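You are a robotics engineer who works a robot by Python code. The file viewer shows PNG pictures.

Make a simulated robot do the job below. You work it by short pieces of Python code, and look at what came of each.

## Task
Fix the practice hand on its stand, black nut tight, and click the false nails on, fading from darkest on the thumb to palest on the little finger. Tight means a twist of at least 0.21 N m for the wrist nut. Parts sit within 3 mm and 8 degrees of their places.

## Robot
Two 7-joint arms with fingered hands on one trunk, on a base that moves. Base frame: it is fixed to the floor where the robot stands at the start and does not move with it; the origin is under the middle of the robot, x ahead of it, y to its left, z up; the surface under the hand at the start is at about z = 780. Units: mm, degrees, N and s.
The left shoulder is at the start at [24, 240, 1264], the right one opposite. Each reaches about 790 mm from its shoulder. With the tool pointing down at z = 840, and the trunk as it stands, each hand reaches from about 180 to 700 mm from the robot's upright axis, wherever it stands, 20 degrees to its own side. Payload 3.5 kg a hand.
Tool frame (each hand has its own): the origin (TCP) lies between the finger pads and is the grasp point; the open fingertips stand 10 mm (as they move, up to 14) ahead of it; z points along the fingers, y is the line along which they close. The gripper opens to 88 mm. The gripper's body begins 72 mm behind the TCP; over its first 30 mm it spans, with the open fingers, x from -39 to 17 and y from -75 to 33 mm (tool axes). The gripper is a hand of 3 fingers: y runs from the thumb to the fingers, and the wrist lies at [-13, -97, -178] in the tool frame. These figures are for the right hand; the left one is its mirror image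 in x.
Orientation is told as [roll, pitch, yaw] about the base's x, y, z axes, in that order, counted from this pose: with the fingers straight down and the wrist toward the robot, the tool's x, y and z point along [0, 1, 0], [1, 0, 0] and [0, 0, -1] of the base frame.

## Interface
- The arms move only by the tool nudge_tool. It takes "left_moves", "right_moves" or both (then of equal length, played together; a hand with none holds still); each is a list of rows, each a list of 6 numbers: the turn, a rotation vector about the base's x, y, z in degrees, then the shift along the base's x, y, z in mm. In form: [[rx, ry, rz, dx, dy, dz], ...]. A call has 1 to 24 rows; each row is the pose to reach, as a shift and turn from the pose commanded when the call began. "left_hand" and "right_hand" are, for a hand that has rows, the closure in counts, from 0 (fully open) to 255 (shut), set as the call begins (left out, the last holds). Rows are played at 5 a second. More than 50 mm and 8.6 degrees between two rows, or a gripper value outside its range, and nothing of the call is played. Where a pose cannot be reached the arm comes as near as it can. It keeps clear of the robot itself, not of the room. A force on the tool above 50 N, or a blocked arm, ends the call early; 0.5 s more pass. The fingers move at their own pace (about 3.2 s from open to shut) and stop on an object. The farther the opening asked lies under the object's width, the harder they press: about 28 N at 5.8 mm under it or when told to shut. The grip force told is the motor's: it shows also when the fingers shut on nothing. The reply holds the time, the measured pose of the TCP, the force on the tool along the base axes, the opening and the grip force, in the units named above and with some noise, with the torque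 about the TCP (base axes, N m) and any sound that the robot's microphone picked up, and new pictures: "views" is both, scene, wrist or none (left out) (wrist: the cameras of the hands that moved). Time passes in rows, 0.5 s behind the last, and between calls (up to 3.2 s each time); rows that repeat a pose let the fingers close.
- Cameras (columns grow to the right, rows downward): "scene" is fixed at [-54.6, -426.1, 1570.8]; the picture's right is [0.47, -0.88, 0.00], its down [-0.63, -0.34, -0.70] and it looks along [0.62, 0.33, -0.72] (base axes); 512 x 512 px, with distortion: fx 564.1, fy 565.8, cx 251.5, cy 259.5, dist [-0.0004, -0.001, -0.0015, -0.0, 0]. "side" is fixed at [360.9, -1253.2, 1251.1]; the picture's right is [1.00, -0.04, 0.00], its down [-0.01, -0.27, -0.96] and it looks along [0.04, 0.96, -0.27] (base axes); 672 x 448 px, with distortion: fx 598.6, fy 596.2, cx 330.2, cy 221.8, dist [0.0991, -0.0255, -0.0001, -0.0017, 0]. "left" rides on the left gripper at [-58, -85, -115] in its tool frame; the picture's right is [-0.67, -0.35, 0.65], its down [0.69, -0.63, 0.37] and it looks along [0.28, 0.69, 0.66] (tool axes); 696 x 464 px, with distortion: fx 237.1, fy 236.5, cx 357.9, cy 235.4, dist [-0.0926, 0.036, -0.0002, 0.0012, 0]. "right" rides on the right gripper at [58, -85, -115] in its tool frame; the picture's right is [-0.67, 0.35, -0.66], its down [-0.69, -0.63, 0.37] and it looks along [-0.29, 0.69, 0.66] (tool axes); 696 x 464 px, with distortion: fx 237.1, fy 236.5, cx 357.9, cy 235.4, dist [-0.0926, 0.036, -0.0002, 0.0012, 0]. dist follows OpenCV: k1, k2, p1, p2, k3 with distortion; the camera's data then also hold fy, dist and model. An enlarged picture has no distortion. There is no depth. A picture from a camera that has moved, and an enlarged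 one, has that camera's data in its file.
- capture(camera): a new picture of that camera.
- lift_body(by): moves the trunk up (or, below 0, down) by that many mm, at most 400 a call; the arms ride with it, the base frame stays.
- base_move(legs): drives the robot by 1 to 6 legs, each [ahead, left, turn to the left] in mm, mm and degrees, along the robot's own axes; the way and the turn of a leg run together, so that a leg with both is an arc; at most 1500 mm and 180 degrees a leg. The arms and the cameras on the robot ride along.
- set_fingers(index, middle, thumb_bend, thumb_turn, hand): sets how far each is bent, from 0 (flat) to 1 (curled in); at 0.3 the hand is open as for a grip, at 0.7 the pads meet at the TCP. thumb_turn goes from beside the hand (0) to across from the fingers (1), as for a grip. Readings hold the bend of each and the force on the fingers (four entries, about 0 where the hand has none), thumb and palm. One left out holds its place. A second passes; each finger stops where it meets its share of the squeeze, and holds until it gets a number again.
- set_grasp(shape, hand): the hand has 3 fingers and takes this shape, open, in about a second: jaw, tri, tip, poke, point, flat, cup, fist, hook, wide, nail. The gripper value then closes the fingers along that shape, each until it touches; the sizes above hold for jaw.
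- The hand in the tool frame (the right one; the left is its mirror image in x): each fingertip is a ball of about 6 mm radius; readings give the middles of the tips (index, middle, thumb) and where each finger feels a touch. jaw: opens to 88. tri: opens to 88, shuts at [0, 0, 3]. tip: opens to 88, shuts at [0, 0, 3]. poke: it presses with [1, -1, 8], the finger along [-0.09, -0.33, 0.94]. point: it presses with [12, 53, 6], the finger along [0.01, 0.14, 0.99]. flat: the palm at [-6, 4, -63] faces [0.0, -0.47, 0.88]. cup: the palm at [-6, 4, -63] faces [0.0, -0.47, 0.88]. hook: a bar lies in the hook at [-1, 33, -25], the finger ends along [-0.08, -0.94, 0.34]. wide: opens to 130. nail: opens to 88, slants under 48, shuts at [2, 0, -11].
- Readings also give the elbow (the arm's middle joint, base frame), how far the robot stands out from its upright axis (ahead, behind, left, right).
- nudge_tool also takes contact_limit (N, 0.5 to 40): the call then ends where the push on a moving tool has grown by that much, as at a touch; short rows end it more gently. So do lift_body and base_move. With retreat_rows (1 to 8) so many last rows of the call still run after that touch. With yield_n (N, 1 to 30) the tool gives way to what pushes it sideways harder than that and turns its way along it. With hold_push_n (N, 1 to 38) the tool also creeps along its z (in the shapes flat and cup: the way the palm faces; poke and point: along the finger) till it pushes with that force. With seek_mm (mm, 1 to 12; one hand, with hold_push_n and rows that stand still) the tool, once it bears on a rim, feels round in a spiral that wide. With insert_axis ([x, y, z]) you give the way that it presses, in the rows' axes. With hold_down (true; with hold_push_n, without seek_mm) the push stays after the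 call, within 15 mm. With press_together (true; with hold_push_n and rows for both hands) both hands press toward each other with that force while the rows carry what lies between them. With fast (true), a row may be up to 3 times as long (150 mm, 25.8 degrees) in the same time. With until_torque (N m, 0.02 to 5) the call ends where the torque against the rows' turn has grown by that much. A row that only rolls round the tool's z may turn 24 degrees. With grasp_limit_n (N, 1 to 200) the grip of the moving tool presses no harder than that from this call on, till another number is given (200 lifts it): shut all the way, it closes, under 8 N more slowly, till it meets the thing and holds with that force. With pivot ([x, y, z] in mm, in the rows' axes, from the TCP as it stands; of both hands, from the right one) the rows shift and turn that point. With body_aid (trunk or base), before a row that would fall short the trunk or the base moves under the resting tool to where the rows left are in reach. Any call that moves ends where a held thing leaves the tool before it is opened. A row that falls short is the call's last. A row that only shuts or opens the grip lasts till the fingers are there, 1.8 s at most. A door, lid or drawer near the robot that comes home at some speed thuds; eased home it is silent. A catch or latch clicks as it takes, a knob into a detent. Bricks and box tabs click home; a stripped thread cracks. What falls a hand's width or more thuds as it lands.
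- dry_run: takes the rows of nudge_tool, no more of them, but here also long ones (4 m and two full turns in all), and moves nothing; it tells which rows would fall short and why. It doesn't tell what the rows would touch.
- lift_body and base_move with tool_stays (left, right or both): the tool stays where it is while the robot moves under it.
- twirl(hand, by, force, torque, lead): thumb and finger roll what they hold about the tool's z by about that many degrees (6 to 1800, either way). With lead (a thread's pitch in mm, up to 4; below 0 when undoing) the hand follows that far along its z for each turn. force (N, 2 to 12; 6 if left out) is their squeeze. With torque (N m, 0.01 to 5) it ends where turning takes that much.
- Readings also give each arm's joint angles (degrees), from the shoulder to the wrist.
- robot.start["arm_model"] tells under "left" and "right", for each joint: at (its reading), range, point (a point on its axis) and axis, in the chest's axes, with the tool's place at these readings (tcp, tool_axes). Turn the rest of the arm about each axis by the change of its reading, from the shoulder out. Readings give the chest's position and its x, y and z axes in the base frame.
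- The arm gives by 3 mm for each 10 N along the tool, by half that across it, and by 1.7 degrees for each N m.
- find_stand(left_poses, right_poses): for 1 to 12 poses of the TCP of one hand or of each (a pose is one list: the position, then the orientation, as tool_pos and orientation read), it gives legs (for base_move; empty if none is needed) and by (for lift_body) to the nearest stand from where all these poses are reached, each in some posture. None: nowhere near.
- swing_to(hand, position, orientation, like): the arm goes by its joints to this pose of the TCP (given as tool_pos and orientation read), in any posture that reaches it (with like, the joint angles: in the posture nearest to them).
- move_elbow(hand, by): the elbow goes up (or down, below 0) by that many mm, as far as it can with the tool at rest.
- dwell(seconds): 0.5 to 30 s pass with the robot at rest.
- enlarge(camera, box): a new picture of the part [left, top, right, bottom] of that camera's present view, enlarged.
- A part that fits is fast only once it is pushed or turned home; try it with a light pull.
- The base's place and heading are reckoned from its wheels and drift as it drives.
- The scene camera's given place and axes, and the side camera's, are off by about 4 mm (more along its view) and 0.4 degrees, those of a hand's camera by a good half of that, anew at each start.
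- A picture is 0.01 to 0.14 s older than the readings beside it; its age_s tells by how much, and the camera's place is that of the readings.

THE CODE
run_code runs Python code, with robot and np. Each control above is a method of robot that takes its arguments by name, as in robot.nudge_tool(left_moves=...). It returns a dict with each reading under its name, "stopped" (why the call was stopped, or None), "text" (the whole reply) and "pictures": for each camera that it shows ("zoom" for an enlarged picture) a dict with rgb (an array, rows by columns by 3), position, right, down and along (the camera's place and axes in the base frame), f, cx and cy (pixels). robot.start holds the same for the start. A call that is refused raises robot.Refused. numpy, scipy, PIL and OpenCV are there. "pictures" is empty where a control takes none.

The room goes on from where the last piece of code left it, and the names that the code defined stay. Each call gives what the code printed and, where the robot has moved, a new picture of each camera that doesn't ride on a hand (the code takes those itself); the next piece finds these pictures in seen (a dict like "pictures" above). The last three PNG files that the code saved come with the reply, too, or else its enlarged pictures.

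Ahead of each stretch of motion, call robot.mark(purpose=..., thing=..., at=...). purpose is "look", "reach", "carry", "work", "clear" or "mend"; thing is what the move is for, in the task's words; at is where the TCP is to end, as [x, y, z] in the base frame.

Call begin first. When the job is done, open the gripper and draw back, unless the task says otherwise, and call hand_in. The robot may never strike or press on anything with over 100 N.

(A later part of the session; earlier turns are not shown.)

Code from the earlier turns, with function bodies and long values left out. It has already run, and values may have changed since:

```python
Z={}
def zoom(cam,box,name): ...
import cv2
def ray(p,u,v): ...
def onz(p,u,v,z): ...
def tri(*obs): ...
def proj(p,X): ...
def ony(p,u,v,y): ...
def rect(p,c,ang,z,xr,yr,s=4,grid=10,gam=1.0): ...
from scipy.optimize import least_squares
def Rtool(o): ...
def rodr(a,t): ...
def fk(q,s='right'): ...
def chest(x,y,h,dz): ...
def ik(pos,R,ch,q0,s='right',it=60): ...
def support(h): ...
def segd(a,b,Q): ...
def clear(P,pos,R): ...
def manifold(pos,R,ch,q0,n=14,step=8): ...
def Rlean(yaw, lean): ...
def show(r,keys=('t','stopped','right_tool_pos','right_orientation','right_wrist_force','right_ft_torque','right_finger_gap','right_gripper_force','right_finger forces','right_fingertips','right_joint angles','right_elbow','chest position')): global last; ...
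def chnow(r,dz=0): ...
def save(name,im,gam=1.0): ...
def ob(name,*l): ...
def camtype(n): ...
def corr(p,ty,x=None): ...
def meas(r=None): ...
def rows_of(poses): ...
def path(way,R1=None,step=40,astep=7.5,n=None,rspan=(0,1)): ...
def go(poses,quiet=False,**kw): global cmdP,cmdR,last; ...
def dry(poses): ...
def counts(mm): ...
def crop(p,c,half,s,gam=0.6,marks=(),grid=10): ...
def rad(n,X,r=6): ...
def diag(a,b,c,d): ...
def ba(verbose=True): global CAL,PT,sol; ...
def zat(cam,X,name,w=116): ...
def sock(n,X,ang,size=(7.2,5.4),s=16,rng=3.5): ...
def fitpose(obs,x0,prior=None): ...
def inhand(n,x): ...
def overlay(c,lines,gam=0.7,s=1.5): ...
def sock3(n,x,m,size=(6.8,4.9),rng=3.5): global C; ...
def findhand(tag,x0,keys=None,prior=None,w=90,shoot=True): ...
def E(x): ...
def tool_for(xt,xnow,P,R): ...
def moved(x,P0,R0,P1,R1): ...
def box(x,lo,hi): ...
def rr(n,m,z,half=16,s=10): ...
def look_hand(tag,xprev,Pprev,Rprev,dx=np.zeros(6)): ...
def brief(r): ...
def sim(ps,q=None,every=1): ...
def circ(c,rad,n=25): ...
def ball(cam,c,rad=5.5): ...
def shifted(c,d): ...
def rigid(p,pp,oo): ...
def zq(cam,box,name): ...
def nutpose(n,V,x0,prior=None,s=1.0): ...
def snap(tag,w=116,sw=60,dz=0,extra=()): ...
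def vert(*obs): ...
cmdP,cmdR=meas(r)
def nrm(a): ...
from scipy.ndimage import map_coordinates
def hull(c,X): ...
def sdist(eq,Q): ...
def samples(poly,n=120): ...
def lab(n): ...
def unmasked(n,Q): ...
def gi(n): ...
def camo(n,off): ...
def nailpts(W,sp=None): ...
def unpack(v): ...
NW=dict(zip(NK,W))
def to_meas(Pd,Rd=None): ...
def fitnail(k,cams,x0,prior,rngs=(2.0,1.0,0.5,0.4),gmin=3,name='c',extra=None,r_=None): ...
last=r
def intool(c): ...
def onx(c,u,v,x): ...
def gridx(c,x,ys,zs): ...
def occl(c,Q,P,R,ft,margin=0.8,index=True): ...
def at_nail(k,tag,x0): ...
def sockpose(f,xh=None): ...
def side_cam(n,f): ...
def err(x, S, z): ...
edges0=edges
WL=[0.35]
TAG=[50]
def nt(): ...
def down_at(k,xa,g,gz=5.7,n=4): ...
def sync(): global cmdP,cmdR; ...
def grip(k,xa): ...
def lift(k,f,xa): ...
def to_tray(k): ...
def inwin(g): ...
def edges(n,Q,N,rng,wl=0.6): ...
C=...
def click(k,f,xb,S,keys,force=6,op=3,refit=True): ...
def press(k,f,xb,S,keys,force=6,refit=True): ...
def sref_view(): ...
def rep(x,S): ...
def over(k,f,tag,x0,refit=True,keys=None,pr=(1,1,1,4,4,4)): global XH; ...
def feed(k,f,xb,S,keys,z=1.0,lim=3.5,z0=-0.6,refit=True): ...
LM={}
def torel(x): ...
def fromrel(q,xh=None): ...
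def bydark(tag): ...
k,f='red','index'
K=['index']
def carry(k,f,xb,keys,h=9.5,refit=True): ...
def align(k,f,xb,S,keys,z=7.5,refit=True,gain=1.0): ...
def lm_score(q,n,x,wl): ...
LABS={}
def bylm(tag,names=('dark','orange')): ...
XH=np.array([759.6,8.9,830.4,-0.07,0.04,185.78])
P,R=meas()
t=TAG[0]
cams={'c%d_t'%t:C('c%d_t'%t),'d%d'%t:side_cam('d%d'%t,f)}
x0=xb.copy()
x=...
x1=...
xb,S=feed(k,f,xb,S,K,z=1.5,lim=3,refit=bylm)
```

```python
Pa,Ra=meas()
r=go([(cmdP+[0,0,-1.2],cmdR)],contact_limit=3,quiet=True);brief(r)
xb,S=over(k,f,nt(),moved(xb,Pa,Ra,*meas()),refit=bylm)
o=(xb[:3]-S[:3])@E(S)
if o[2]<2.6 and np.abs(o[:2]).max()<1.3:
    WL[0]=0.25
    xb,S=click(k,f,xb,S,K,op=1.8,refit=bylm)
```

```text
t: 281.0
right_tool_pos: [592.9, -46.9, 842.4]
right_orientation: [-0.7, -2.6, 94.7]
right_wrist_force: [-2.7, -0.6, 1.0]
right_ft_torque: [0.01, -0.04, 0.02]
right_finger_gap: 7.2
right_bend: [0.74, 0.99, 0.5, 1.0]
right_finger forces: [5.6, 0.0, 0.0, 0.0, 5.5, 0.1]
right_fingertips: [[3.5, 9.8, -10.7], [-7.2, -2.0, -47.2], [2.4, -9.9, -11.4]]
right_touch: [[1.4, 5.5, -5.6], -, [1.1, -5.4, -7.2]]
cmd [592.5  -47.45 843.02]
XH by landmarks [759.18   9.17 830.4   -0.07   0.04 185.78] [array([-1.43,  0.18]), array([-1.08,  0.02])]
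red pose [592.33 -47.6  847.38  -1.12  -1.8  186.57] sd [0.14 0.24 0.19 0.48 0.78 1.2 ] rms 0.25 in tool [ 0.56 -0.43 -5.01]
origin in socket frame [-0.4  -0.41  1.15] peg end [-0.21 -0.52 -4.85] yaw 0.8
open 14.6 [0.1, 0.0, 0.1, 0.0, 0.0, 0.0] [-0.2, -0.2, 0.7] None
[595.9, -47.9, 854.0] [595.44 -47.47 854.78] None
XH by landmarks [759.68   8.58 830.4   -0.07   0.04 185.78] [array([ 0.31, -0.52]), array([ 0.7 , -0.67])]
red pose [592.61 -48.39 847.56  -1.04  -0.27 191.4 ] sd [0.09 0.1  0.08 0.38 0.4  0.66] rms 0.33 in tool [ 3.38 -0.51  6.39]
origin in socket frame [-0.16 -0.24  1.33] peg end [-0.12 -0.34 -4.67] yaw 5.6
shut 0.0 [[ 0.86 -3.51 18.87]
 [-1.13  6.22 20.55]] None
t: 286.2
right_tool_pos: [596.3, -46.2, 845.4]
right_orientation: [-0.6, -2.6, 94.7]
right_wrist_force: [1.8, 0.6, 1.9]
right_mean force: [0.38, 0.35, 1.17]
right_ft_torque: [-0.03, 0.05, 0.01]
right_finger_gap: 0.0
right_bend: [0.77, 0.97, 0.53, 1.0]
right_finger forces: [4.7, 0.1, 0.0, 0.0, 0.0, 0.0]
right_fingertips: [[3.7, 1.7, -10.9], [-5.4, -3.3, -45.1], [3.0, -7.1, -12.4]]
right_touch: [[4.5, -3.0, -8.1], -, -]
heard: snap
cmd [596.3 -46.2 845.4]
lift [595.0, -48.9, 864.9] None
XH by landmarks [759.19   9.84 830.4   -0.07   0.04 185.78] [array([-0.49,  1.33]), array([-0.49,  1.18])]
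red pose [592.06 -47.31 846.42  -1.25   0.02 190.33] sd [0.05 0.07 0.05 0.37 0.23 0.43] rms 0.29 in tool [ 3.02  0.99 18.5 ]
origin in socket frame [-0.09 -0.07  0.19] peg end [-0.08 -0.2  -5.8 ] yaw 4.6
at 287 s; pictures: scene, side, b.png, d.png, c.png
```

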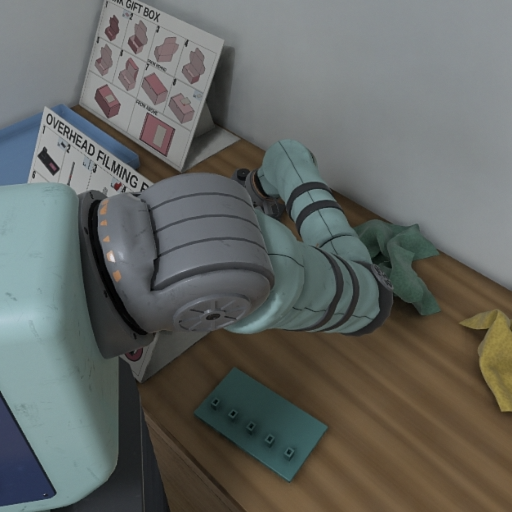

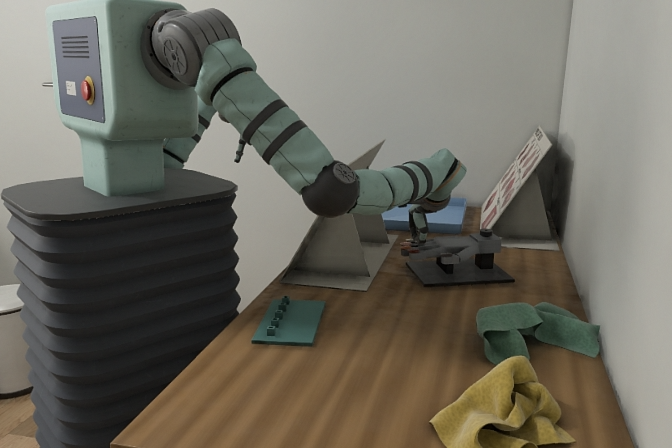

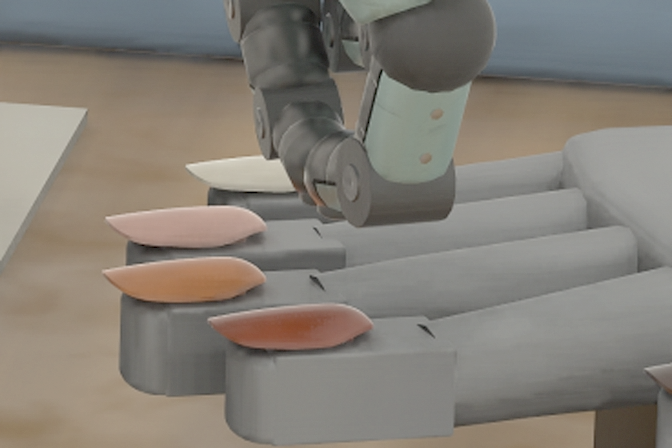

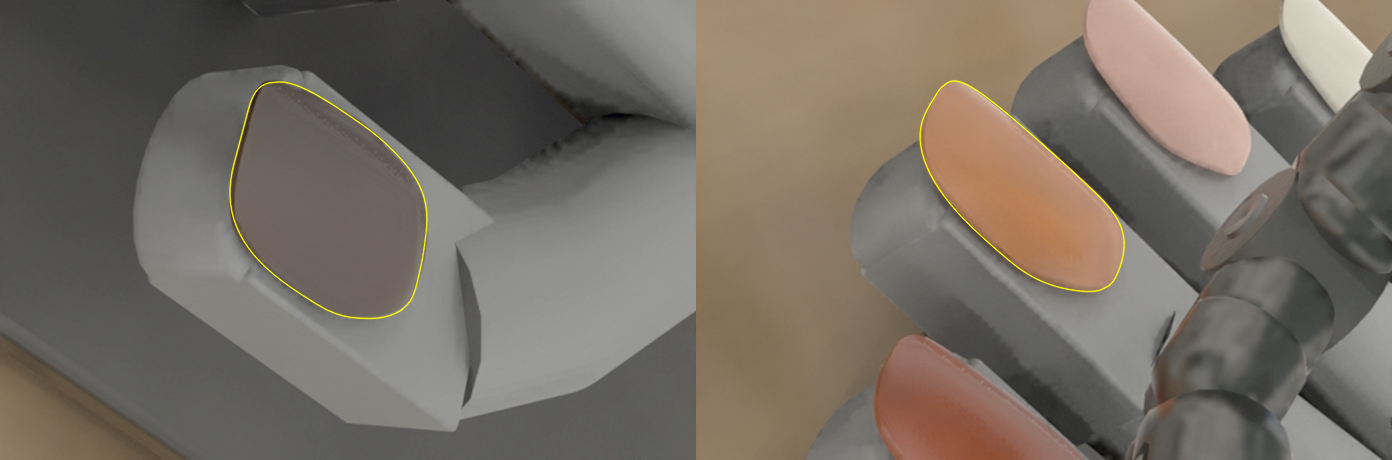

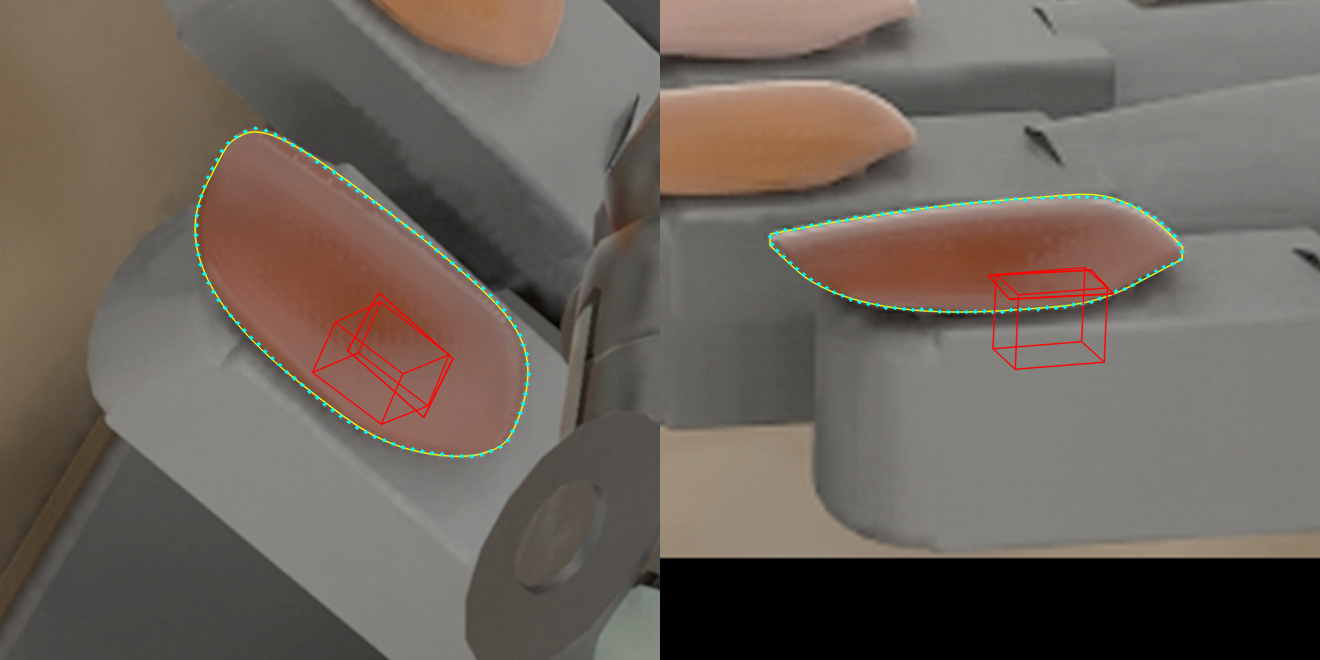

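```python
for q,fg,yw in [('dark','thumb',3.5),('orange','middle',3.4),('pink','ring',0.5),('white','little',0)]:
    WL[0]=0.6 if q in('dark','white') else 0.25
    n='cv_'+q;m='dv_'+q;zat('right',sockpose(fg)[:3],n,90);zat('side',sockpose(fg)[:3],m,40)
    x=fitnail(q,{n:C(n),m:side_cam(m,fg)},sockpose(fg)+[0,0,0.2,0,0,yw],np.array([1,1,1,3,3,3.]),rngs=(1,0.6,0.4),name='d');rep(x,sockpose(fg))
Pe=np.array([545,-270,930.])
robot.mark(purpose='clear',thing='practice hand with its false nails',at=[float(a) for a in Pe])
ps=path([cmdP+[-3,-25,28],Pe],n=9);sim(ps,every=0);dry(ps)
r=go(ps,right_hand=0,quiet=True);brief(r)
```

```text
dark pose [655.66 -77.03 846.43  -3.08  -0.01 189.47] sd [0.06 0.07 0.05 0.41 0.2  0.46] rms 0.52 in tool [-57.94 -33.81  17.66]
origin in socket frame [-0.44  0.06  0.2 ] peg end [-0.42 -0.27 -5.79] yaw 3.7
orange pose [579.29 -21.81 846.41  -1.04  -0.02 189.79] sd [0.05 0.08 0.05 0.32 0.24 0.51] rms 0.24 in tool [13.68 27.42 19.59]
origin in socket frame [-0.11 -0.15  0.15] peg end [-0.1  -0.26 -5.85] yaw 4.0
pink pose [584.82   6.95 845.88  -1.84   0.07 186.28] sd [0.06 0.11 0.06 0.36 0.33 0.71] rms 0.51 in tool [ 5.83 55.58 21.49]
origin in socket frame [-0.4  -1.34 -0.41] peg end [-0.4  -1.53 -6.41] yaw 0.5
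white pose [603.24  36.31 845.57  -0.03  -0.39 185.92] sd [0.17 0.33 0.17 0.68 0.7  1.66] rms 0.57 in tool [-14.91  83.29  23.32]
origin in socket frame [-0.78 -2.28 -0.77] peg end [-0.74 -2.28 -6.77] yaw 0.1
min clearance ('fing', 100) max err 0.0
['every row is in reach']
t: 289.4
right_tool_pos: [545.4, -268.3, 931.9]
right_orientation: [-0.7, -2.8, 94.7]
right_wrist_force: [-0.2, 0.5, 0.0]
right_ft_torque: [-0.01, 0.04, 0.03]
right_finger_gap: 84.0
right_bend: [0.32, 0.93, 0.3, 0.97]
right_finger forces: [0.0, 0.1, 0.1, 0.1, 0.1, 0.0]
right_fingertips: [[-0.2, 45.3, 3.1], [-7.2, -3.1, -40.2], [0.2, -49.6, 0.9]]
cmd [ 545. -270.  930.]
at 289 s; pictures: scene, side, d.png
```

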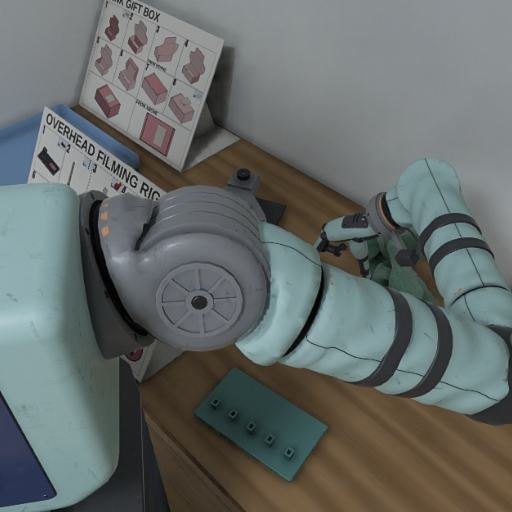

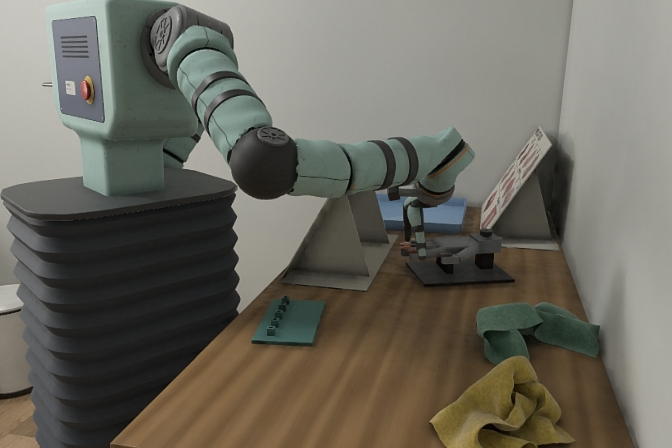

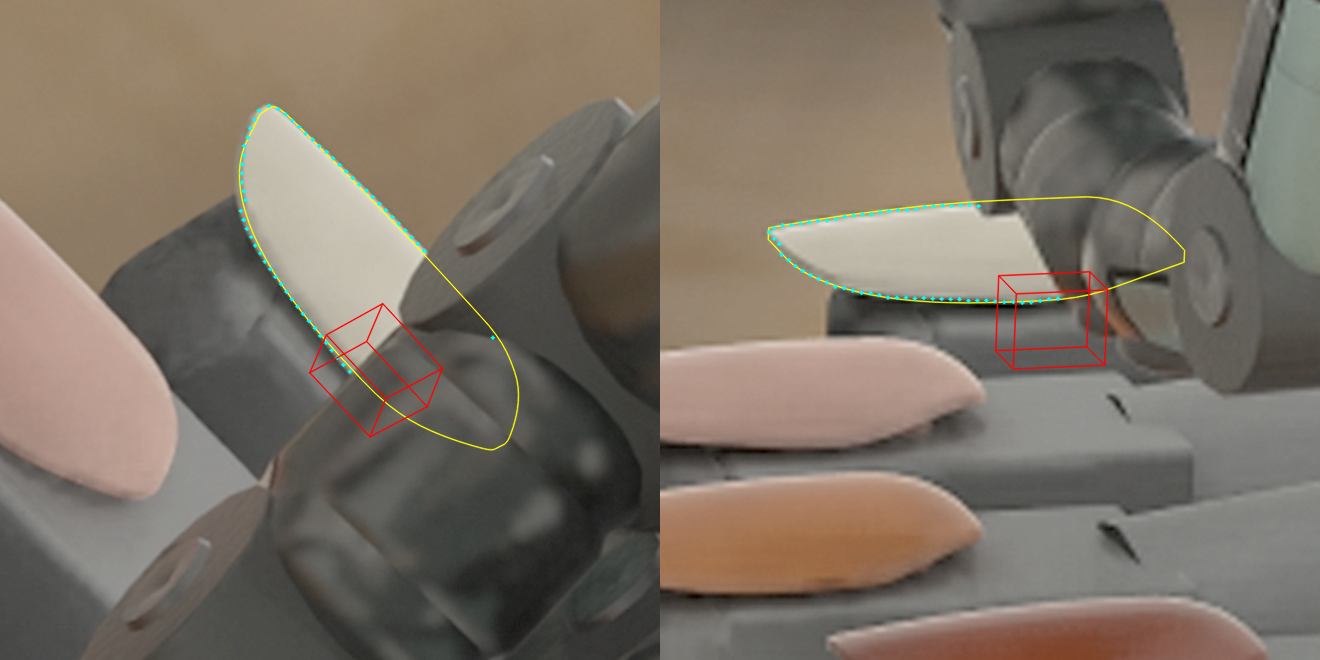

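```python
zat('right',XH[:3]+E(XH)@[110,10,10],'cfin',170);zat('side',XH[:3]+E(XH)@[50,0,0],'dfin',90)
save('a',np.clip((Z['cfin']['rgb']/255.)**0.75*255,0,255).astype(np.uint8));save('b',np.clip((Z['dfin']['rgb']/255.)**0.75*255,0,255).astype(np.uint8))
s0=robot.start['pictures']['side']['rgb'];s1=robot.capture(camera='side')['pictures']['side']['rgb'];save('c',np.vstack([s0,s1]))
```

```text
at 289 s; pictures: a.png, b.png, c.png
```

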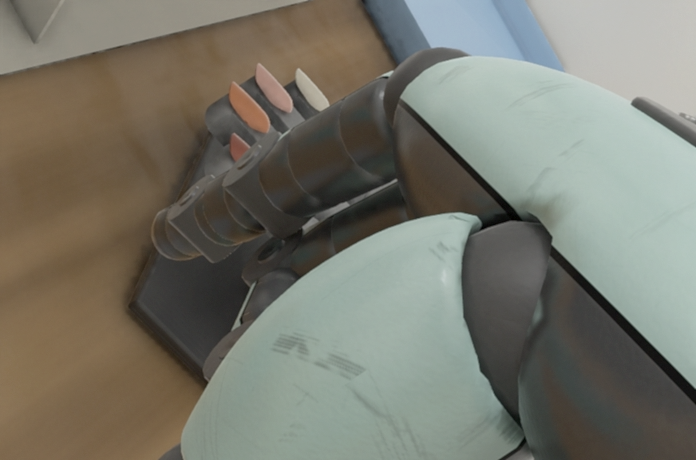

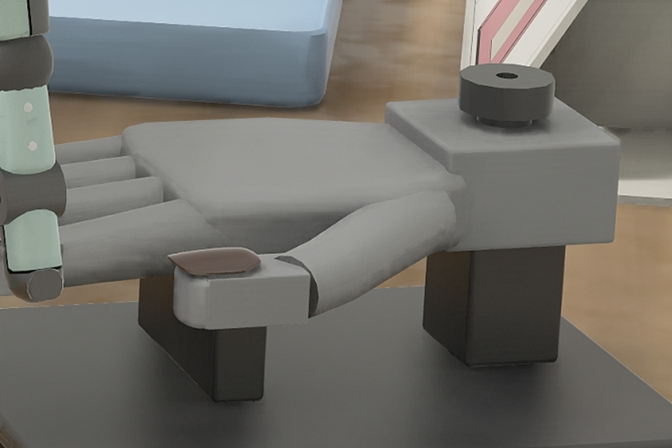

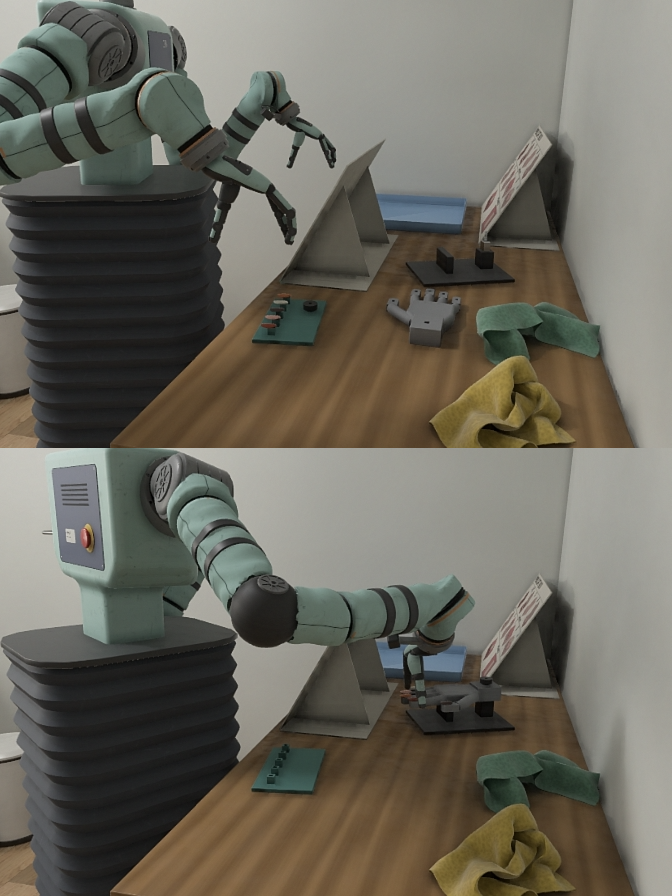

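Request:
hand_in()

```text
Handed in.
```

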